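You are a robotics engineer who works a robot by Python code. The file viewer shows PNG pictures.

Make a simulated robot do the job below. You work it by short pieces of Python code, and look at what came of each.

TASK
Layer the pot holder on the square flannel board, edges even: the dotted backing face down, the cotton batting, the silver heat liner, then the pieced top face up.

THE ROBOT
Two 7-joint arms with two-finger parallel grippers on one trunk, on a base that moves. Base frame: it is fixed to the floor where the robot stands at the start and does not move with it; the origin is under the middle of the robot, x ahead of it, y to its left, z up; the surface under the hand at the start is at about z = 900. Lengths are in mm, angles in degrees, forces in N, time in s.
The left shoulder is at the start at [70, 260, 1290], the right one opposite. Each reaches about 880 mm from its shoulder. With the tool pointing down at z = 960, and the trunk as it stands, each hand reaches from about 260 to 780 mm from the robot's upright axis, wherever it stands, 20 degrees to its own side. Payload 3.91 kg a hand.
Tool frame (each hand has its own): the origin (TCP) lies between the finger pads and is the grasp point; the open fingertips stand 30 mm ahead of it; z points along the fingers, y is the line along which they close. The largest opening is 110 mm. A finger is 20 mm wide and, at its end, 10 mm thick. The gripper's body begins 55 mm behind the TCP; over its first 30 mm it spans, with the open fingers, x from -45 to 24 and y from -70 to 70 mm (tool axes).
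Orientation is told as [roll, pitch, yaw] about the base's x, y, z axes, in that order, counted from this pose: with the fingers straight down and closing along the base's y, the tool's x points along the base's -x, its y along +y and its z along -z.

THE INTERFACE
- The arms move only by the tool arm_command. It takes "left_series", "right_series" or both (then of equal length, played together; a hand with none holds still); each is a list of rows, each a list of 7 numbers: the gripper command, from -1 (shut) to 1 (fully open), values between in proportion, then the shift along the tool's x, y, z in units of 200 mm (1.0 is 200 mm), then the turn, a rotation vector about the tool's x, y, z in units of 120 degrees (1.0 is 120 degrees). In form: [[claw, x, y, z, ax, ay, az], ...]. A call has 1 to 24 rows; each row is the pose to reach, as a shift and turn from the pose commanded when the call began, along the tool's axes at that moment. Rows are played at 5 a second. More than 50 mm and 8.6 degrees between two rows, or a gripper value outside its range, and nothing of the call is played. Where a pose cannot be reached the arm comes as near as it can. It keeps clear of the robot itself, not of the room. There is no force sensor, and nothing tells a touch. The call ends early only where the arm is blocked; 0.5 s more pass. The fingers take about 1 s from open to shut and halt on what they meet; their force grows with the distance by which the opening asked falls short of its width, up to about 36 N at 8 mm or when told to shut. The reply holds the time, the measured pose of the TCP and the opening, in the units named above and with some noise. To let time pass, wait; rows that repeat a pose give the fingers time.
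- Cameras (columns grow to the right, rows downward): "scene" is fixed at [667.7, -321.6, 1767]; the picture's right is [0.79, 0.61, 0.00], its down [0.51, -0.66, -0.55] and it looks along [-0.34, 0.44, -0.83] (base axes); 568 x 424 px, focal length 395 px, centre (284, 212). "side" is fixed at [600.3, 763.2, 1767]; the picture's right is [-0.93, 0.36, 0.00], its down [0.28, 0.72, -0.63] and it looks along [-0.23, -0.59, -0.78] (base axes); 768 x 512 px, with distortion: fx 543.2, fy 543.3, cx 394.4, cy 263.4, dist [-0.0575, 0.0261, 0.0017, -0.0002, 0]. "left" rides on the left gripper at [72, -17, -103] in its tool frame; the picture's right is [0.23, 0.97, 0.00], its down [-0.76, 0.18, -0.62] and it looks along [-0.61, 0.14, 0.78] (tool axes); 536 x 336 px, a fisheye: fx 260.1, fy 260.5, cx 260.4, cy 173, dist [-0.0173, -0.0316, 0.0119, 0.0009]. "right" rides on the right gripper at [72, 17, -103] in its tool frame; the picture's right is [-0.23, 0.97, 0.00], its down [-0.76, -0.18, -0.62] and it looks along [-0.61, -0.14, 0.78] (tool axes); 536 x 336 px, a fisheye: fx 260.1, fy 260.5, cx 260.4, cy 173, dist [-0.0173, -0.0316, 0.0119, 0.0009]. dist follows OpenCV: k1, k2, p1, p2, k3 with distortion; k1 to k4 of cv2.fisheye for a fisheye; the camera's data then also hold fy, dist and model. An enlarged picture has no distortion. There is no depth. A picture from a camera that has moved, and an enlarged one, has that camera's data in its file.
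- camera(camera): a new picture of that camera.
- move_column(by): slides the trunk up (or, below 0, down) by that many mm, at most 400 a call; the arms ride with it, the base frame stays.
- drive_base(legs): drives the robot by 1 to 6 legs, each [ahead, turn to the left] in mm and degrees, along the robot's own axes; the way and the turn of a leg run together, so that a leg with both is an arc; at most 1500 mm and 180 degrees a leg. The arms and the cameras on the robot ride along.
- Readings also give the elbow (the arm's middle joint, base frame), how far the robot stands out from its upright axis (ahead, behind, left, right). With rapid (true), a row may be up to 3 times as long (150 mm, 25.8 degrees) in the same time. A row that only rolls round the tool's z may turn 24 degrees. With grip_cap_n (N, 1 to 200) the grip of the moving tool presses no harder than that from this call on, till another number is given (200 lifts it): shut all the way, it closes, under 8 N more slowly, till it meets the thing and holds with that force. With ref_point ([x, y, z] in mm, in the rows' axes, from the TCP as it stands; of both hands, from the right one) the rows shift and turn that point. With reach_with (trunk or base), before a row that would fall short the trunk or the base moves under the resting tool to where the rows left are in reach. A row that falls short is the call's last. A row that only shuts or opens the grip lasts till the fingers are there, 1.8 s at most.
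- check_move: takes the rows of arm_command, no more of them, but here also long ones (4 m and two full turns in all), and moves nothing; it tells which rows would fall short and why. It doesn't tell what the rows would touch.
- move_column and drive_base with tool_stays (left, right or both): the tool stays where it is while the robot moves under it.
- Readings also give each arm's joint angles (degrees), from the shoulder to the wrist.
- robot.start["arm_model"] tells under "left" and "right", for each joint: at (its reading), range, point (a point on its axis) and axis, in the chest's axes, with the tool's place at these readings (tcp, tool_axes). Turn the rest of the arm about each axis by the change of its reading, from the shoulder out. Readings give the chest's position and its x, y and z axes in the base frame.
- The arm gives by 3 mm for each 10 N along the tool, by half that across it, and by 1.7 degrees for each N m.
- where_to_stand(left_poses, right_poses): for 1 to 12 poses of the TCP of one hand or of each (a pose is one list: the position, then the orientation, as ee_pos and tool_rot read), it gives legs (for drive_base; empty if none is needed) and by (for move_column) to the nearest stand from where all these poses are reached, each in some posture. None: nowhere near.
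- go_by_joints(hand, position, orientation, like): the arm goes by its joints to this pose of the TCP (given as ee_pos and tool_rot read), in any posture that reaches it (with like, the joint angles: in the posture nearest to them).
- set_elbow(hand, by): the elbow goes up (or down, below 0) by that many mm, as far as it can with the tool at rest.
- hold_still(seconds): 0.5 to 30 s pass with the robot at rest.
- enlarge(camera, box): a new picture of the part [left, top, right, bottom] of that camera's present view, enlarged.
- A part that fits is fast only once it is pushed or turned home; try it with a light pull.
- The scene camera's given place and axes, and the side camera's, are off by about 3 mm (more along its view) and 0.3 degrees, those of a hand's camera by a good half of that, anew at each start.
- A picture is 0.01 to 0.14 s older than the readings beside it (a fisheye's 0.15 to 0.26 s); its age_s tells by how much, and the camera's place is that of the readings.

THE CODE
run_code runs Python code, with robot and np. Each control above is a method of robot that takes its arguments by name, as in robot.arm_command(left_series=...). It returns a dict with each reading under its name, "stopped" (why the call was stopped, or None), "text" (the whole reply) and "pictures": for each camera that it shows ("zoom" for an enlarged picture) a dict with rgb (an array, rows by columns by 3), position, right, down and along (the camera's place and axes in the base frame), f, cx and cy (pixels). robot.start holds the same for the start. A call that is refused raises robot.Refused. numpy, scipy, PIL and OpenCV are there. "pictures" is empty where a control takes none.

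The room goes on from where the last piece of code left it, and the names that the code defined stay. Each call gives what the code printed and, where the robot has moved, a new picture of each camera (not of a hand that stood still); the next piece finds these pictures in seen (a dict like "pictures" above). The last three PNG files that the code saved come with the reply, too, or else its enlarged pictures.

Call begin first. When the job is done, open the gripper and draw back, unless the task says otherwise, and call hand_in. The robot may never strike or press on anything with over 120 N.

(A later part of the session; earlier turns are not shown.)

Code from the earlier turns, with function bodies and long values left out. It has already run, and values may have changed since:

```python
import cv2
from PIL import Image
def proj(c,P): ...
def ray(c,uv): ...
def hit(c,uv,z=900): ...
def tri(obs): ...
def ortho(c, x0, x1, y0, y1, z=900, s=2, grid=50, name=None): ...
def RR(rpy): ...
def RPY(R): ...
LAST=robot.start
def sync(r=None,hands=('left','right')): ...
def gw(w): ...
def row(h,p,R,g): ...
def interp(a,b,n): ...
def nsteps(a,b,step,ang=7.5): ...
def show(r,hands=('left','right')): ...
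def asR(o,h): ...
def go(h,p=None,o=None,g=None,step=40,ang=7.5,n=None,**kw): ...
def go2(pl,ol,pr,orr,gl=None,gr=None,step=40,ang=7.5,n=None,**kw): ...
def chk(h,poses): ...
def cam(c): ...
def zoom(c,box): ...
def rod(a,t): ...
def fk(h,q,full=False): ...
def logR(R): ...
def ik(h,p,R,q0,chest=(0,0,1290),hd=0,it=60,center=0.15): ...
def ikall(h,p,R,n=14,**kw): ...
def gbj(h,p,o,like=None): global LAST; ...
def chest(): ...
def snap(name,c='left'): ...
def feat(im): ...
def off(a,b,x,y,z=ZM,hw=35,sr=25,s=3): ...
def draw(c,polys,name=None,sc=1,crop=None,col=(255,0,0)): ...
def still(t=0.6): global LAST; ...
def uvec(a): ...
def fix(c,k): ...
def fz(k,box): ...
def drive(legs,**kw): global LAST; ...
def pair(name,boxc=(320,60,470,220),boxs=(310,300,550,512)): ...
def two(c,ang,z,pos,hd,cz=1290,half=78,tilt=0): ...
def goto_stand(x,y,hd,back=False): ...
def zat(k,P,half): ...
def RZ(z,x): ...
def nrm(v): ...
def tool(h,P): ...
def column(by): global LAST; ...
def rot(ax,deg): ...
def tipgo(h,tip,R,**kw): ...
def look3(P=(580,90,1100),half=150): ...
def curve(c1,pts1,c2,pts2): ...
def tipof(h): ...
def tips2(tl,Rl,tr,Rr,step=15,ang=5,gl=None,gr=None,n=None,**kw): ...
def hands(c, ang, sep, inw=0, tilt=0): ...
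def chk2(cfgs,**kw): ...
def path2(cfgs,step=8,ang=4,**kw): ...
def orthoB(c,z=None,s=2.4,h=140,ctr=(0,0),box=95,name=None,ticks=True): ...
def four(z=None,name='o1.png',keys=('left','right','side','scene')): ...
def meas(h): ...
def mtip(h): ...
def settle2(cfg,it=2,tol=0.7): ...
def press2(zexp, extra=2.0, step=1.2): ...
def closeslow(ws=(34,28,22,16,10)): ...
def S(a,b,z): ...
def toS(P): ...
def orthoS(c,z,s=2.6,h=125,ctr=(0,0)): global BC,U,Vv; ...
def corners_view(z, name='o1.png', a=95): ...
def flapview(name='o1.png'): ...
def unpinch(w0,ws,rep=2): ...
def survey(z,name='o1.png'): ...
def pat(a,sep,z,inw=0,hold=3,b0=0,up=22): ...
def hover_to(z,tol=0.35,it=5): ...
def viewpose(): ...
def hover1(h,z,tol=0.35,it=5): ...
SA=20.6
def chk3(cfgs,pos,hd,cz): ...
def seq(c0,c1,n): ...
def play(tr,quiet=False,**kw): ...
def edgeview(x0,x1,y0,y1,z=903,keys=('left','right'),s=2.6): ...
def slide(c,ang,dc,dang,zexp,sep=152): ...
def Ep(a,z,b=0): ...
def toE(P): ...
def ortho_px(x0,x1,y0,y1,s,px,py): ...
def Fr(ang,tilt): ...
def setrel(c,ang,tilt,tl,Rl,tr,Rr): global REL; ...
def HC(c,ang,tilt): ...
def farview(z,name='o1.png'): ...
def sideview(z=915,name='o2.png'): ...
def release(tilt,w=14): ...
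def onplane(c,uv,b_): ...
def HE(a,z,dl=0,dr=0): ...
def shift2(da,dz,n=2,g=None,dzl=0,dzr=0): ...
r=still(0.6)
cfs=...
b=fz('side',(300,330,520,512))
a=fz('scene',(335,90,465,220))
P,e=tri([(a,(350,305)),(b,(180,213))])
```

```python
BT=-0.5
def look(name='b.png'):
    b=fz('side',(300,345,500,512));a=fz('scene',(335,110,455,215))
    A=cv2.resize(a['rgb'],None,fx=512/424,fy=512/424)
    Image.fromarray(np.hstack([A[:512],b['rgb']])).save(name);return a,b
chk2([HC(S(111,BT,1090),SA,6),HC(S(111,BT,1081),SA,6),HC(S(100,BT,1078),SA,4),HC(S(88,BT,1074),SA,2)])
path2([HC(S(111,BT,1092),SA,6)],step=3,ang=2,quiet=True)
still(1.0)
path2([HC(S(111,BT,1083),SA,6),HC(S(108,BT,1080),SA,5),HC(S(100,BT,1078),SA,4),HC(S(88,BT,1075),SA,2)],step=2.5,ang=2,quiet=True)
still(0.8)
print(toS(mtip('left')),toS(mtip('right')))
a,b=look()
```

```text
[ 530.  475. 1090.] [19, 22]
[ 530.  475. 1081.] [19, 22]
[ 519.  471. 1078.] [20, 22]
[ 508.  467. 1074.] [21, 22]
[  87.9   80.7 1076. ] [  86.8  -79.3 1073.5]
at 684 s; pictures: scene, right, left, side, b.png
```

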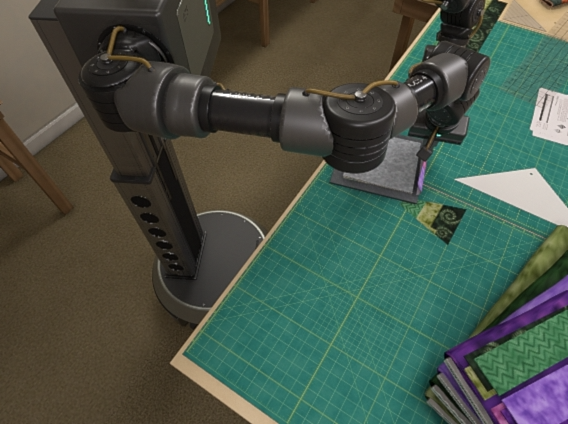

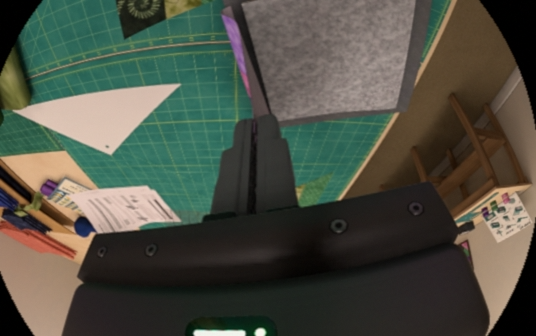

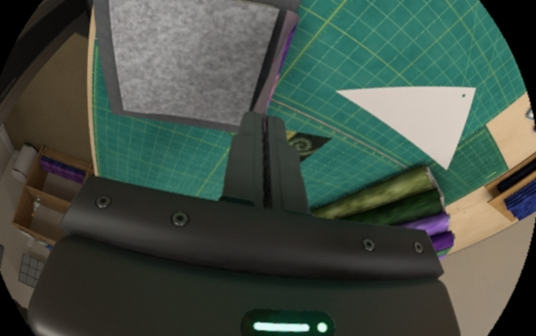

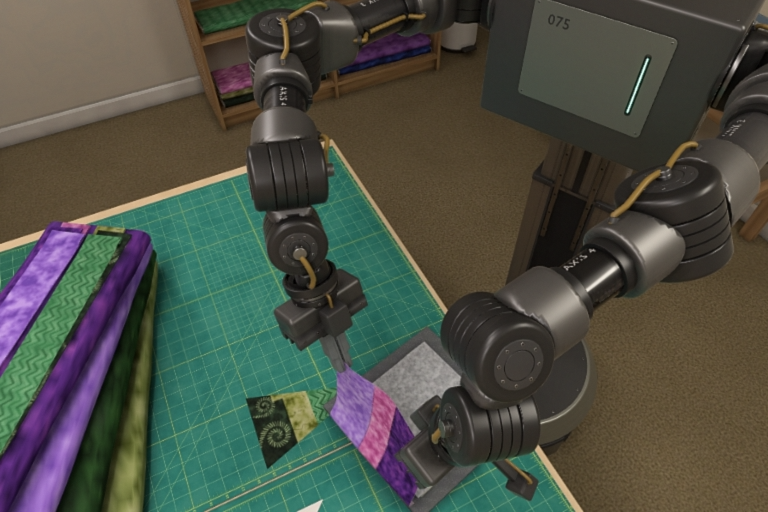

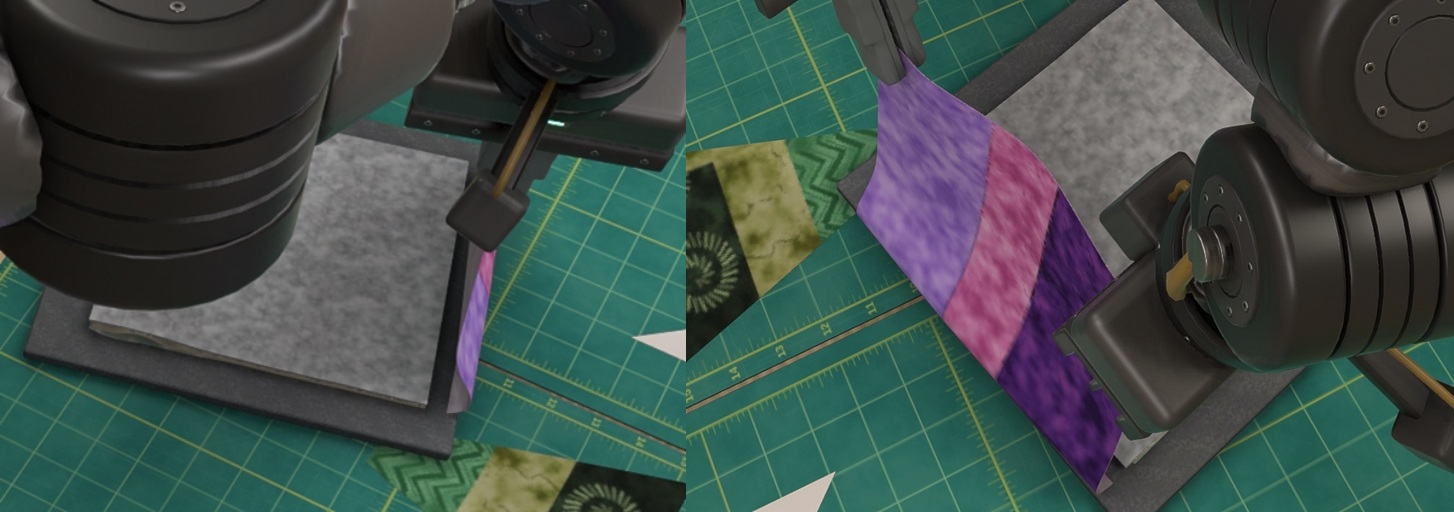

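```python
path2([HC(S(82,BT,1078),SA,-2),HC(S(76,BT,1078),SA,-5)],step=2,ang=2,quiet=True)
still(0.8)
print(toS(mtip('left')),toS(mtip('right')))
a,b=look()
```

```text
[  75.2   79.6 1078.5] [  76.3  -78.9 1077.7]
at 688 s; pictures: scene, right, left, side, b.png
```

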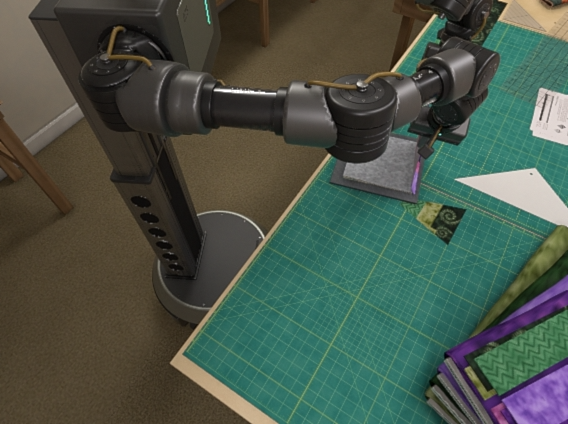

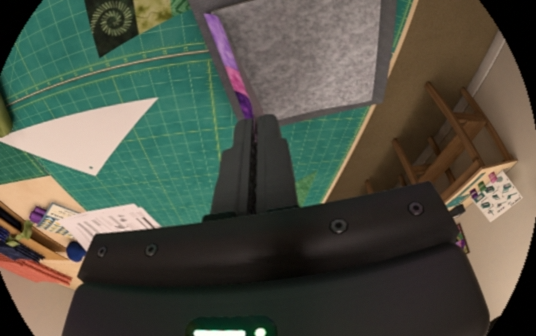

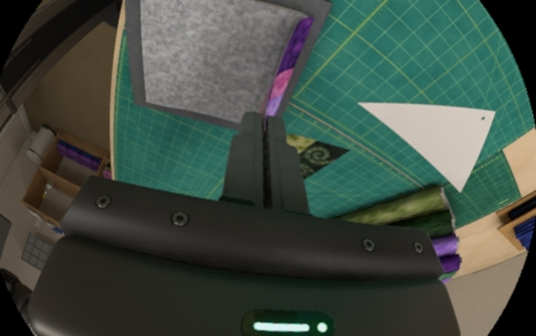

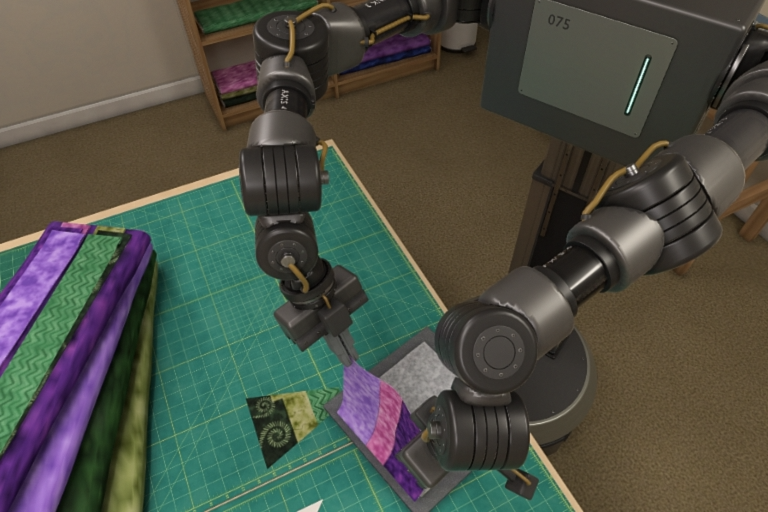

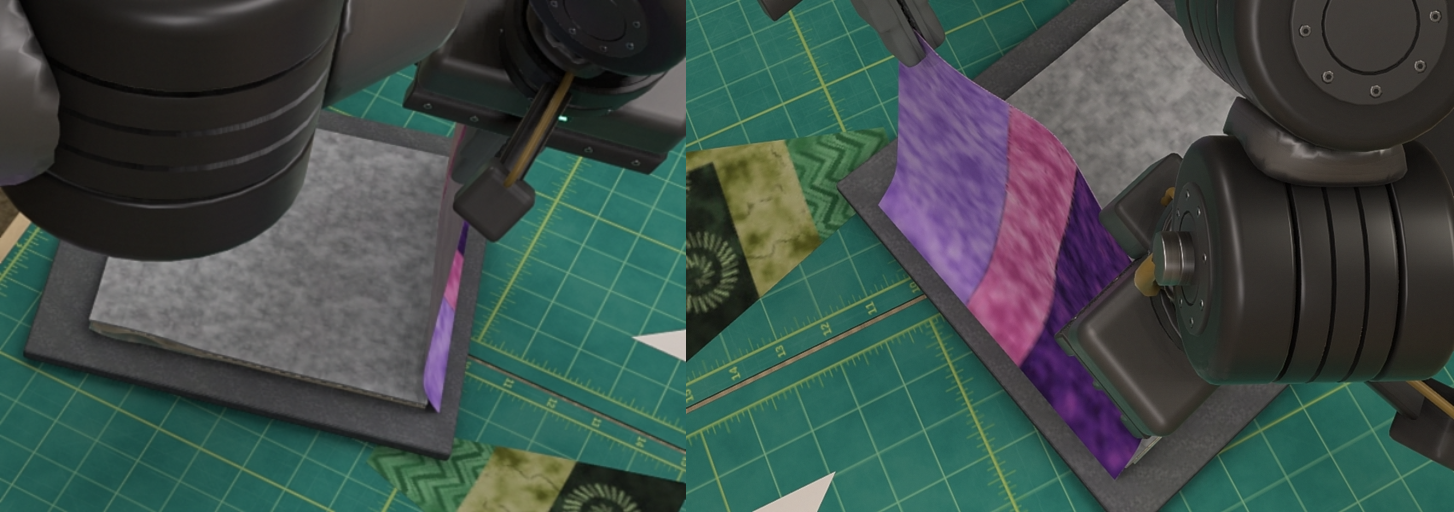

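```python
path2([HC(S(67,BT,1070),SA,-4),HC(S(55,BT,1059),SA,-2),HC(S(40,BT,1046),SA,2),HC(S(16,BT,1024),SA,9)],step=3,ang=2,quiet=True)
still(0.8)
print(toS(mtip('left')),toS(mtip('right')))
a,b=look()
c=sideview(913)
```

```text
[  15.5   79.6 1024.1] [  15.4  -80.  1023.5]
at 696 s; pictures: scene, right, left, side, b.png, o2.png
```

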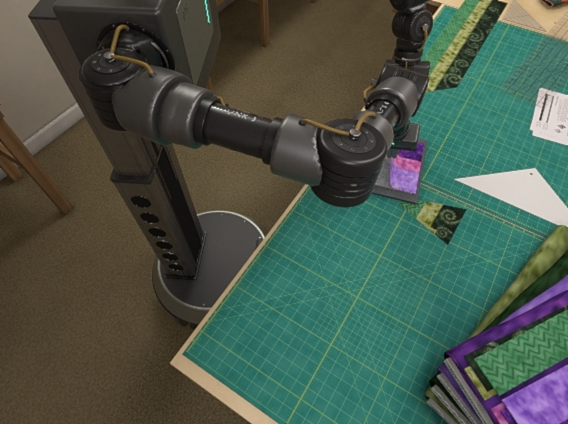

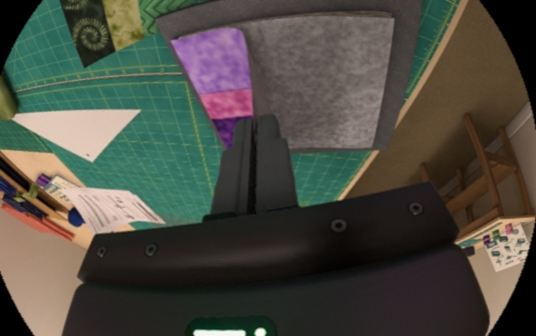

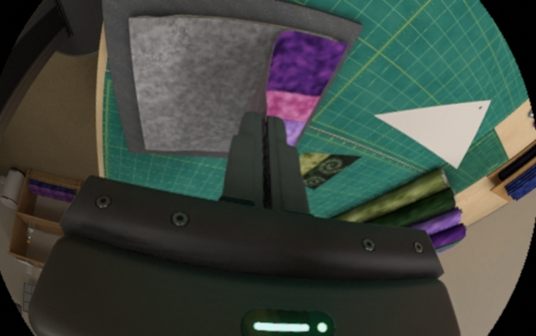

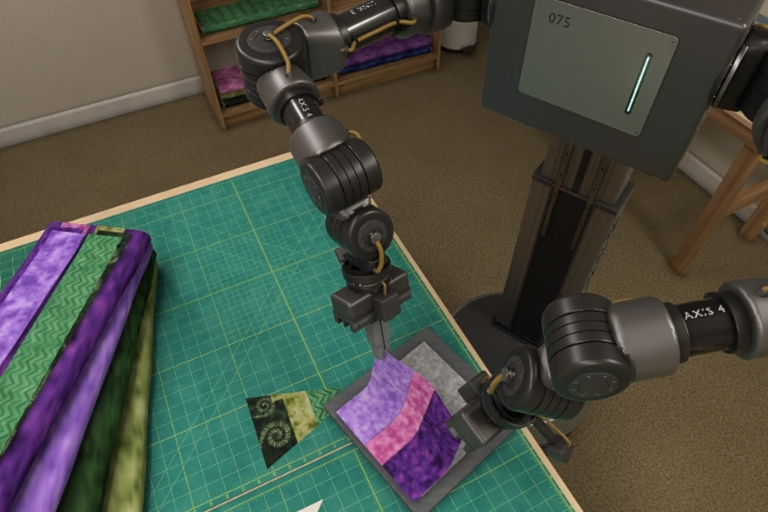

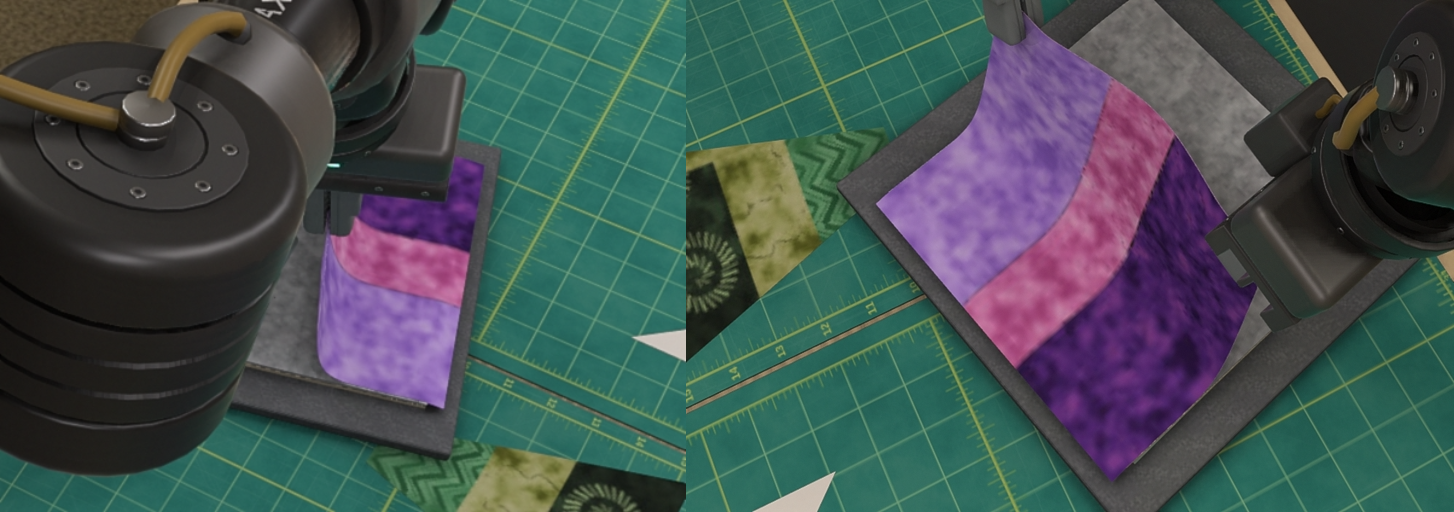

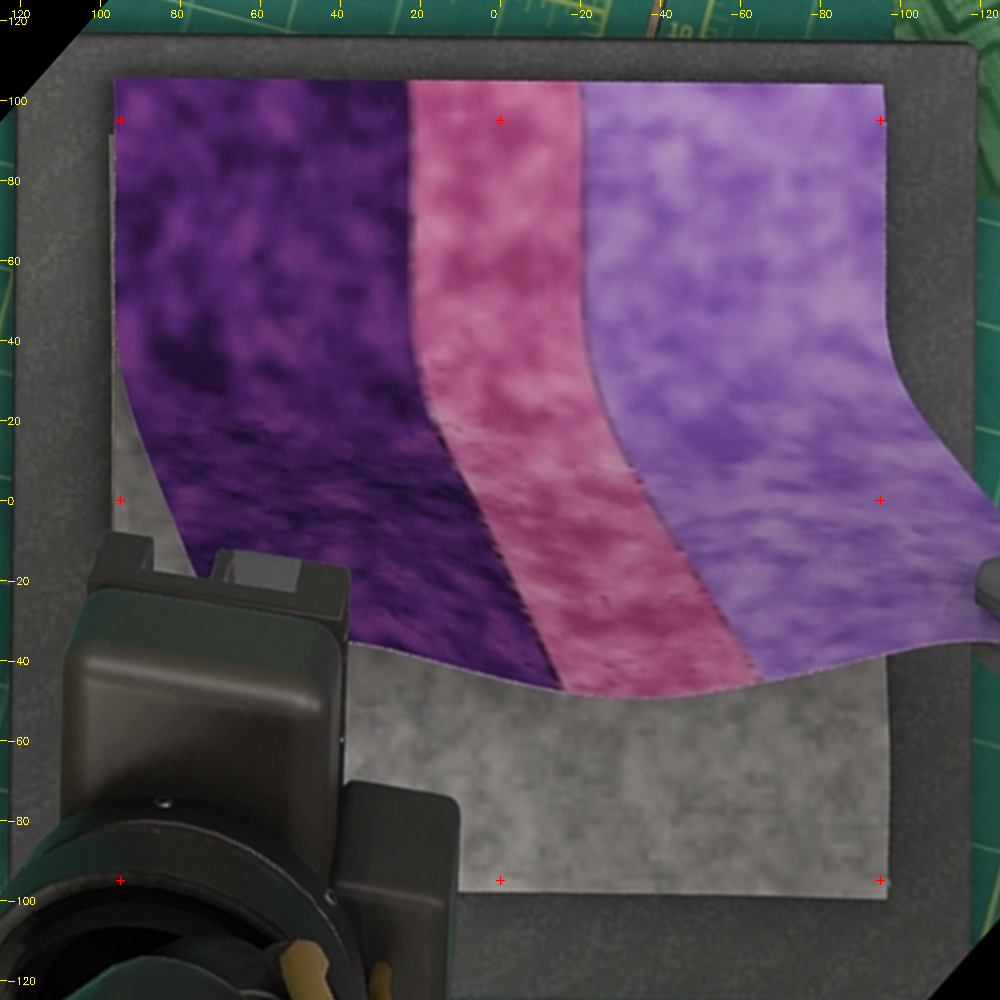

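```python
path2([HC(S(-10,BT,1000),SA,17),HC(S(-34,BT,975),SA,25),HC(S(-51,BT,953),SA,32),HC(S(-61,BT,939),SA,36),HC(S(-65,BT,934),SA,36)],step=3,ang=2,quiet=True)
still(0.8)
print(toS(mtip('left')),toS(mtip('right')))
c=sideview(917)
fv=farview(917)
```

```text
[-66.5  81.6 933.2] [-65.9 -79.5 934.8]
at 706 s; pictures: scene, right, left, side, o2.png, o1.png
```

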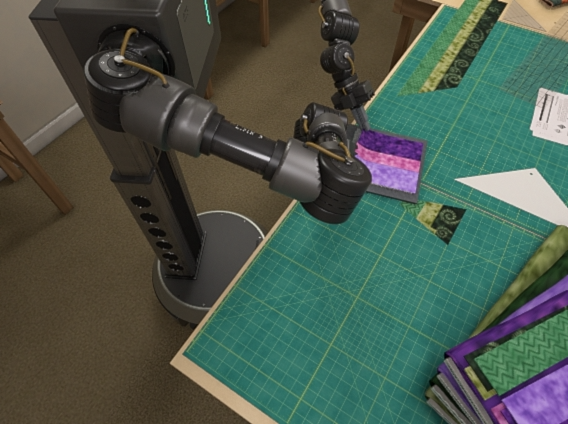

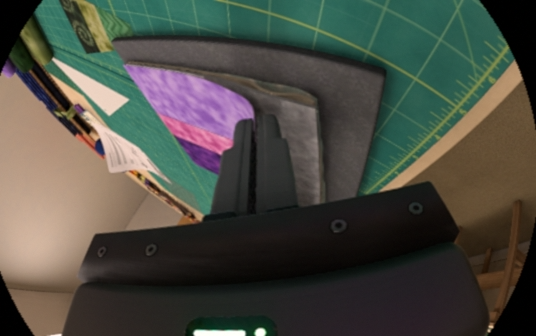

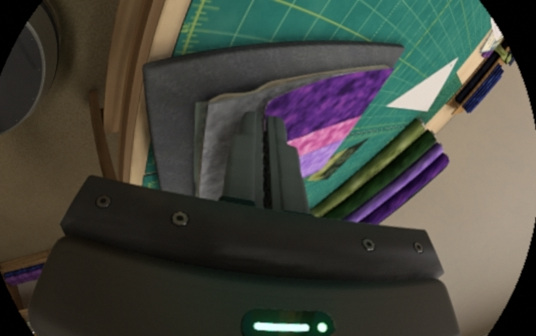

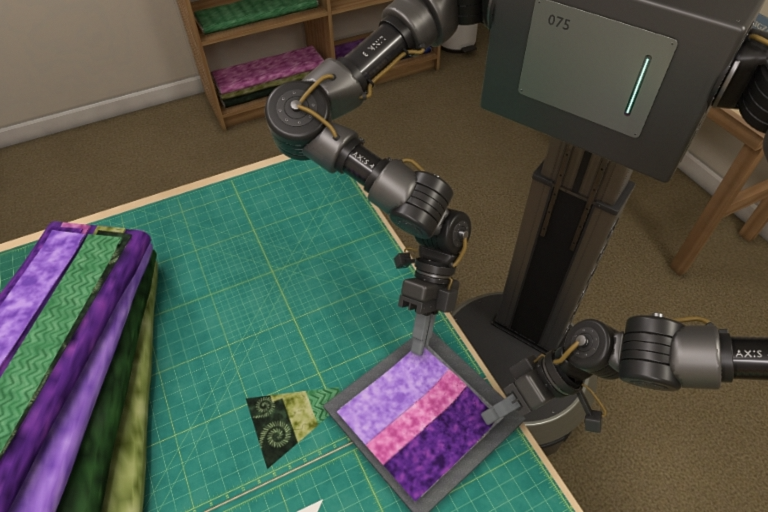

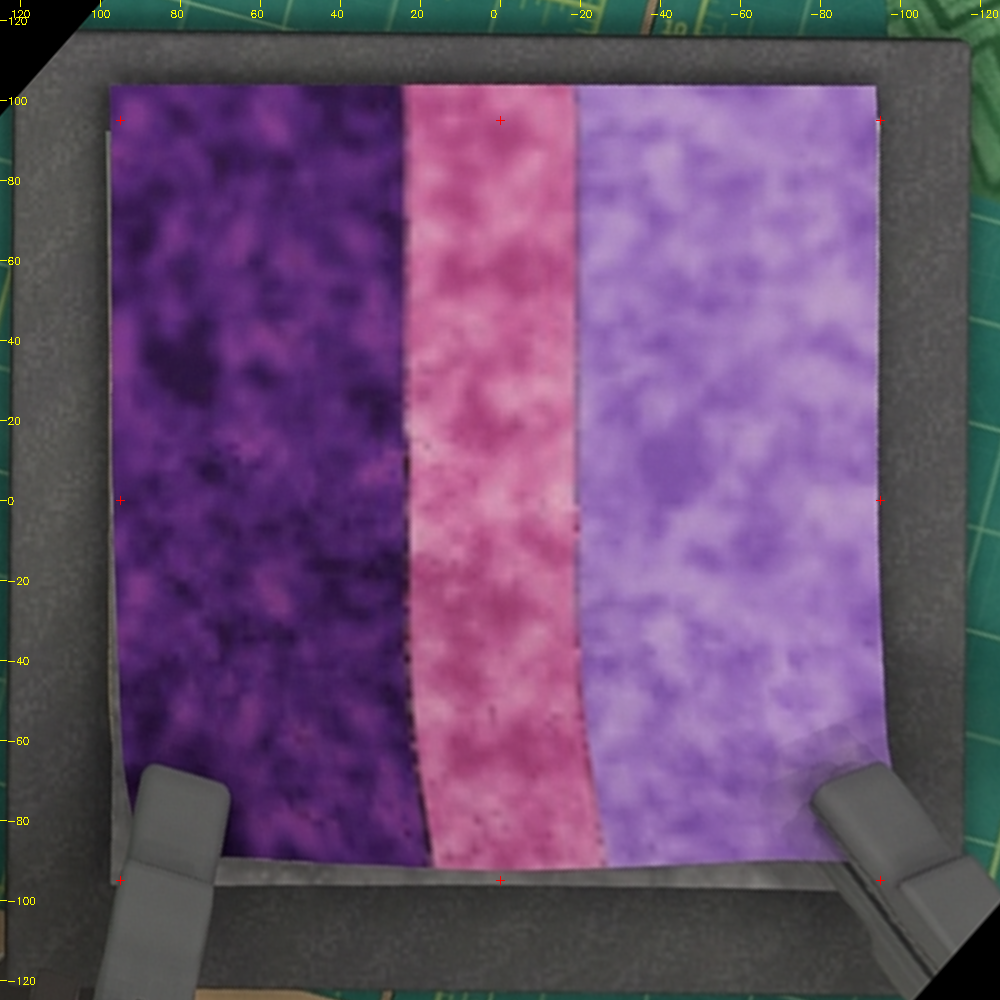

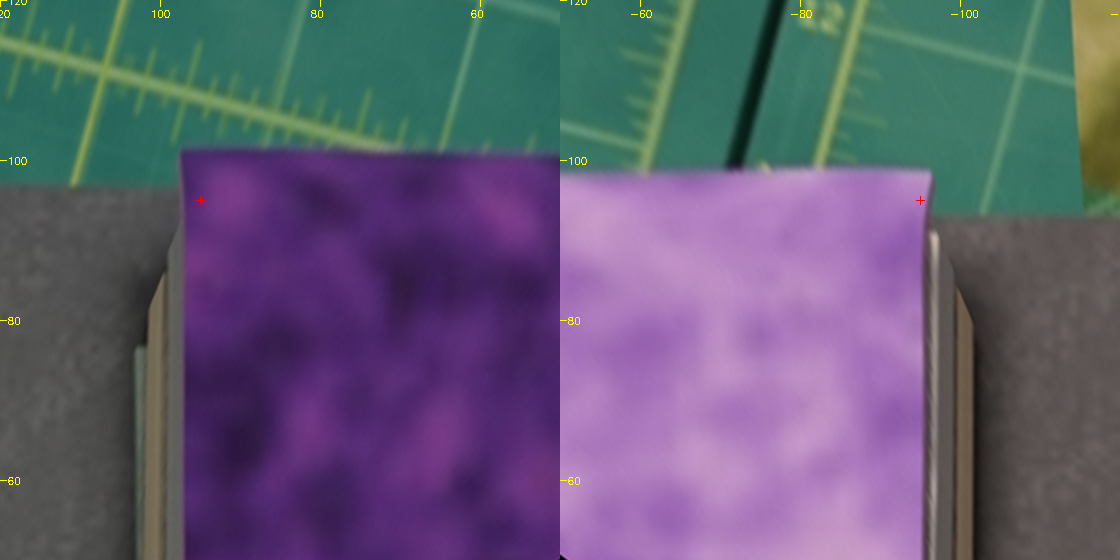

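```python
path2([HC(S(-71.5,BT,933),SA,36)],step=1.5,ang=2,quiet=True)
still(0.8)
print(toS(mtip('left')),toS(mtip('right')))
c=sideview(917)
fv=farview(917)
```

```text
[-71.2  80.4 932.4] [-71.8 -79.4 932.9]
at 708 s; pictures: scene, right, left, side, o2.png, o1.png
```

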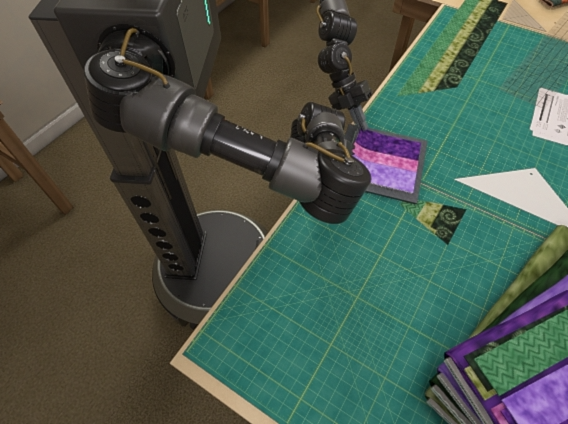

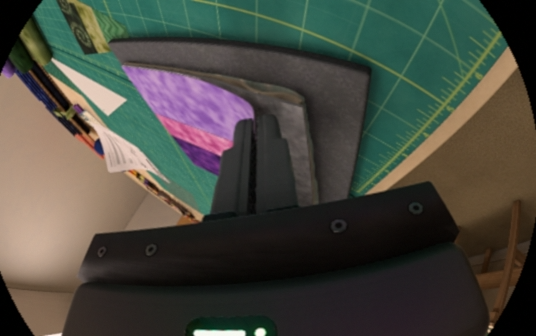

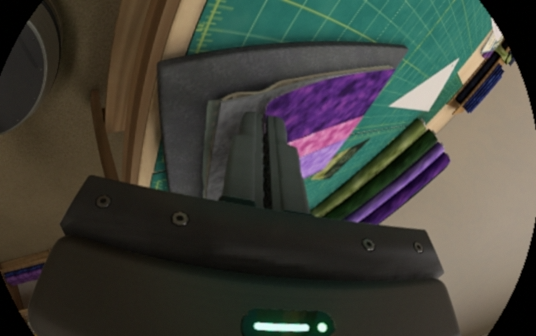

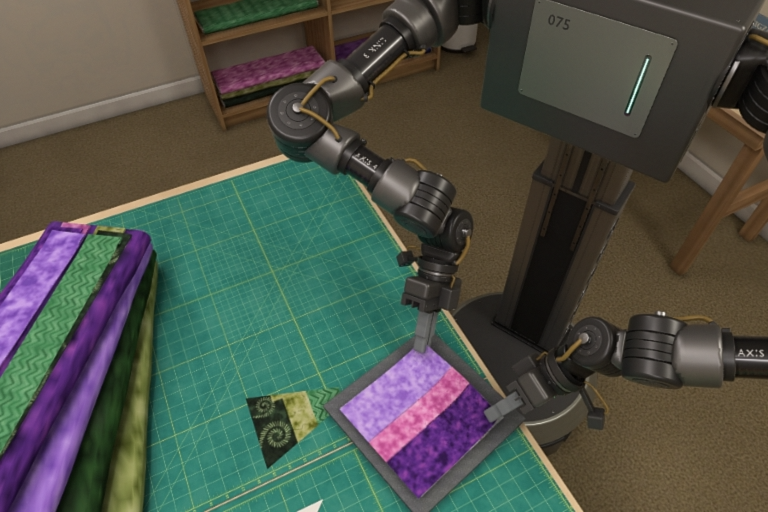

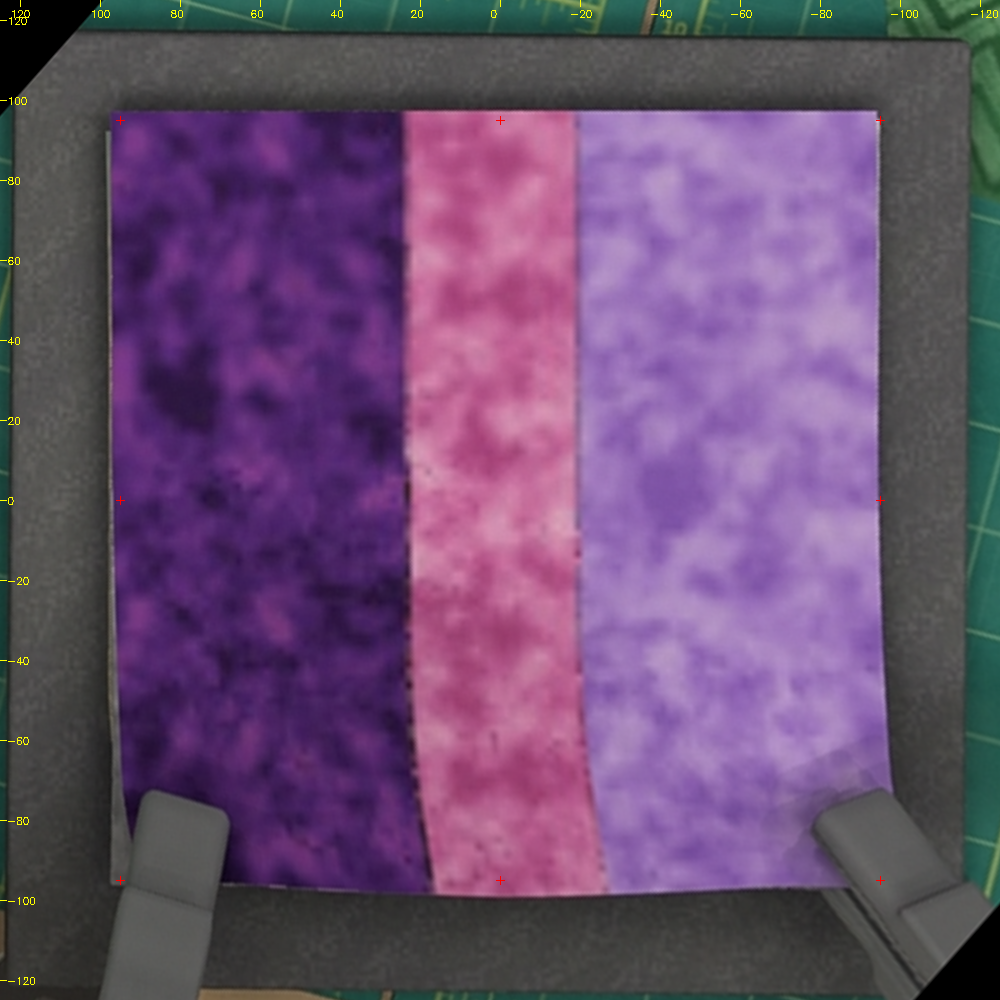

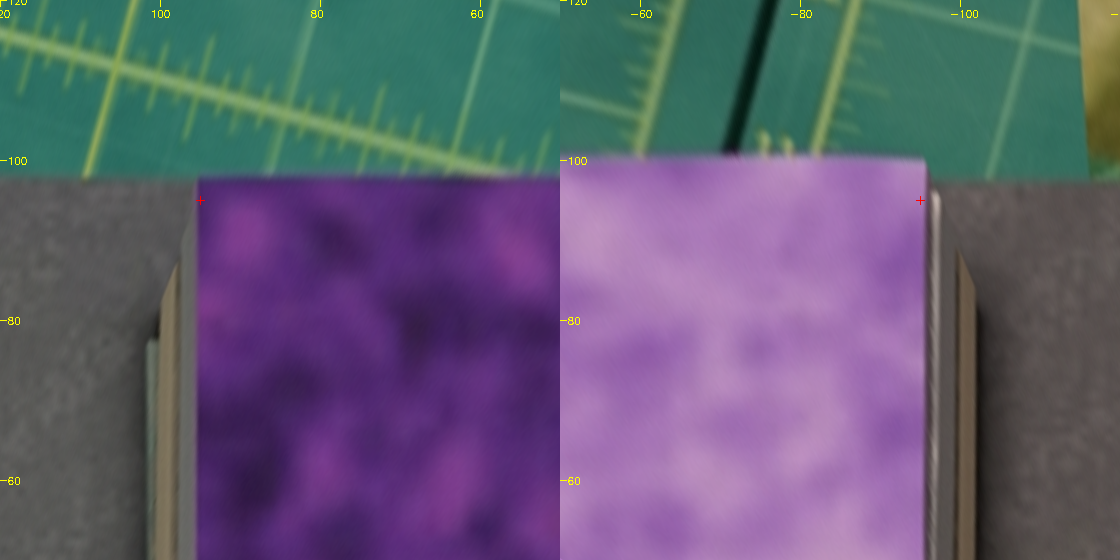

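```python
path2([HC(S(-74,BT,932.5),SA,36)],step=1.0,ang=2,quiet=True)
still(0.8)
print(toS(mtip('left')),toS(mtip('right')))
c=sideview(917)
fv=farview(917)
```

```text
[-73.8  80.1 932.9] [-73.9 -78.7 932.7]
at 710 s; pictures: scene, side, o2.png, o1.png
```

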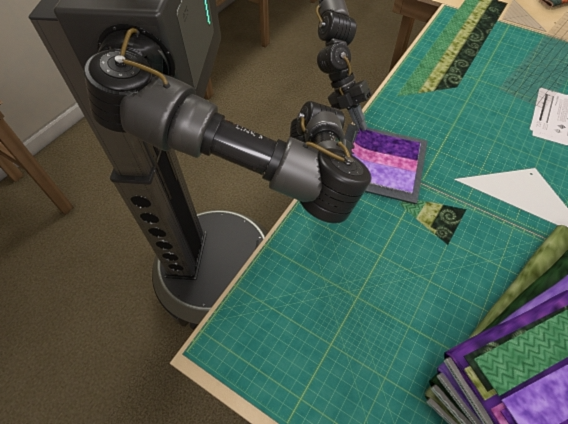

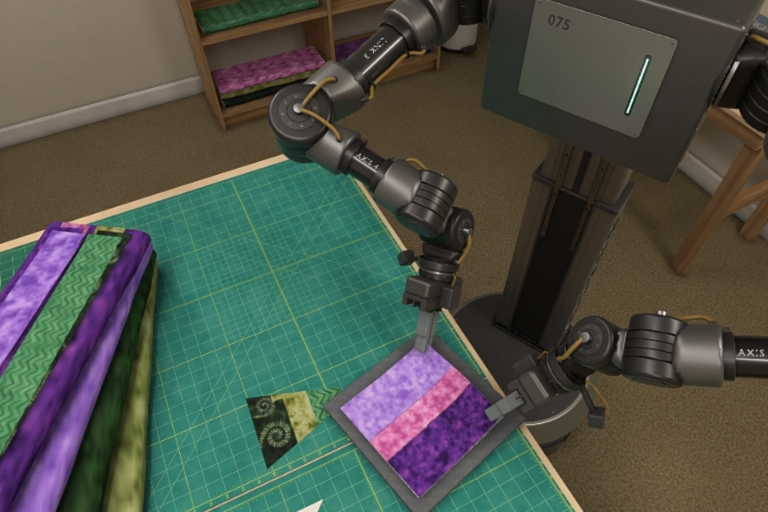

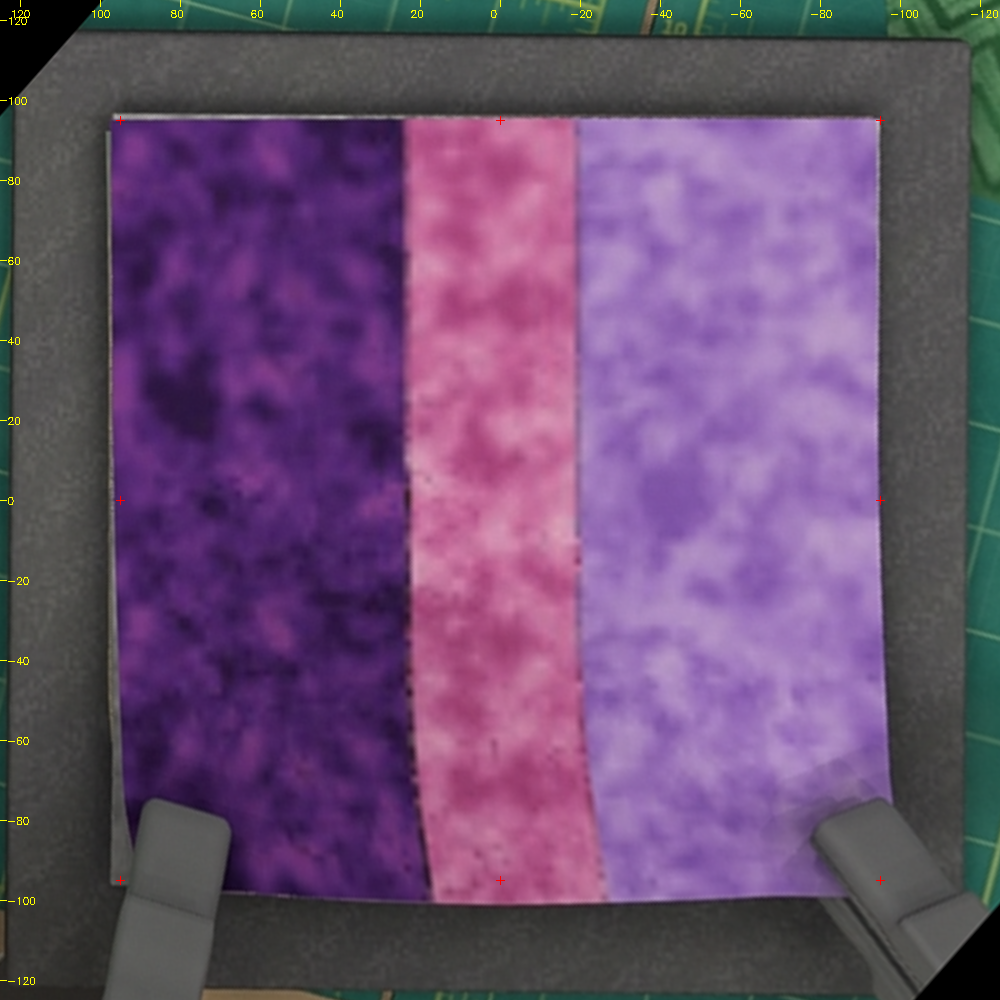

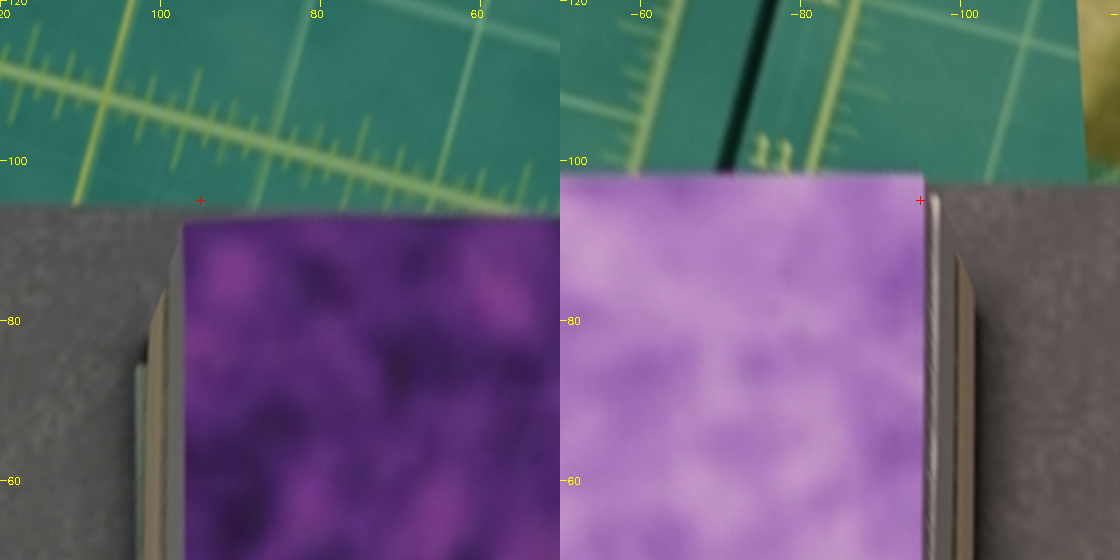

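```python
release(36)
print(toS(mtip('left')),toS(mtip('right')))
c=sideview(918)
```

```text
[-96.1  78.7 960.7] [-95.6 -79.1 959.9]
at 715 s; pictures: scene, right, left, side, o2.png
```

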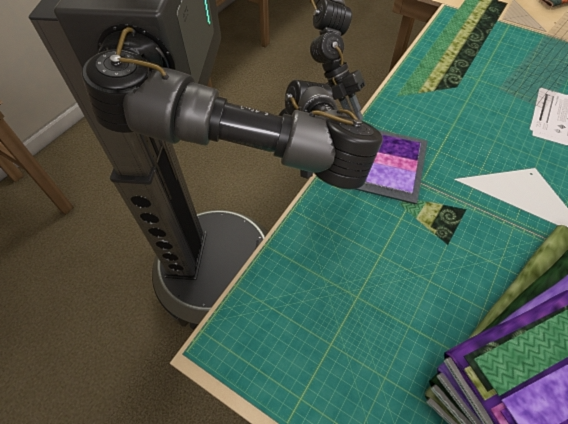

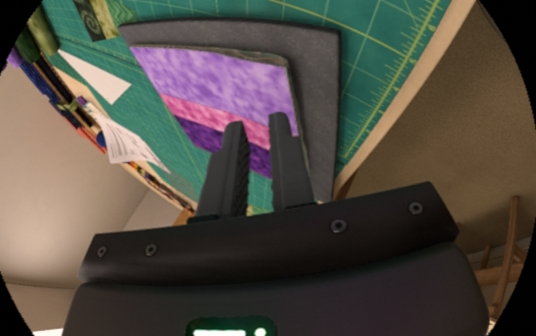

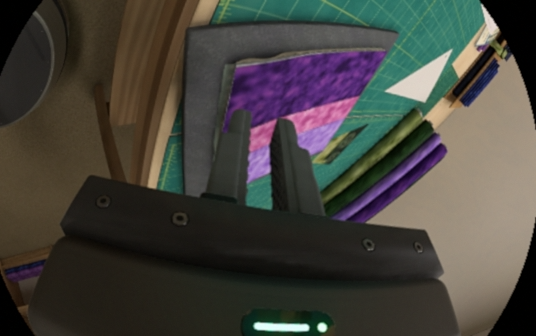

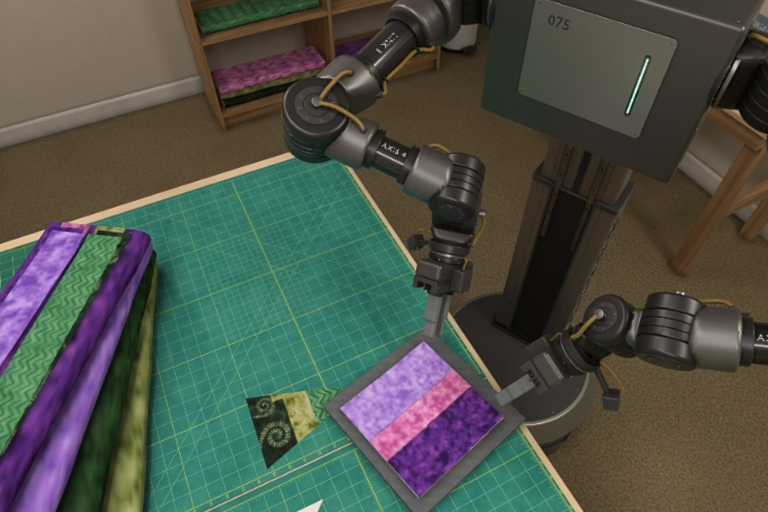

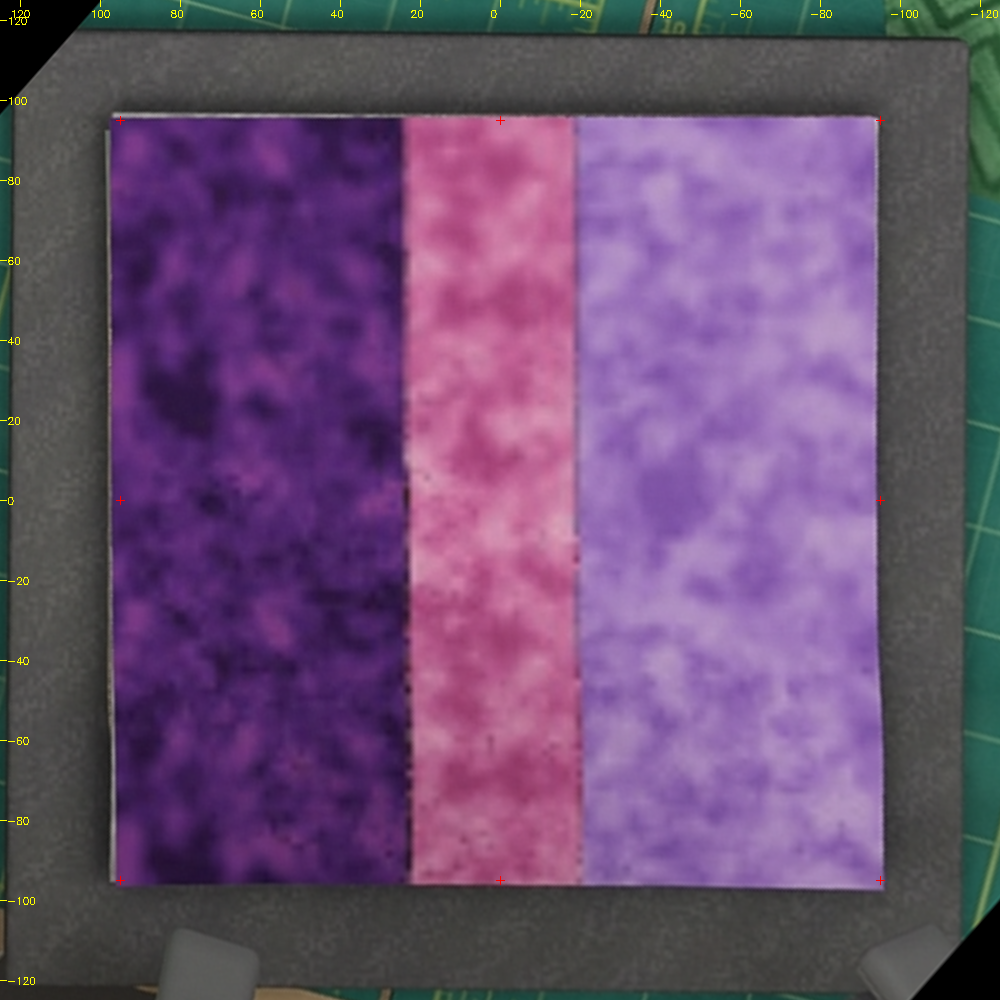

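```python
l=zoom('left',[200,20,400,145]);r_=zoom('right',[120,15,320,140])
Image.fromarray(np.vstack([l['rgb'],r_['rgb']])).resize((1072,1344),Image.LANCZOS).save('near.png')
tips2(*hands(S(-60,0,1000),SA,230,15,20),quiet=True)
tips2(*hands(S(-15,0,1060),SA,330,10,0),gl=1,gr=1,quiet=True)
still(0.8)
cs=survey(918)
```

```text
at 720 s; pictures: scene, right, left, side, near.png, o1.png
```

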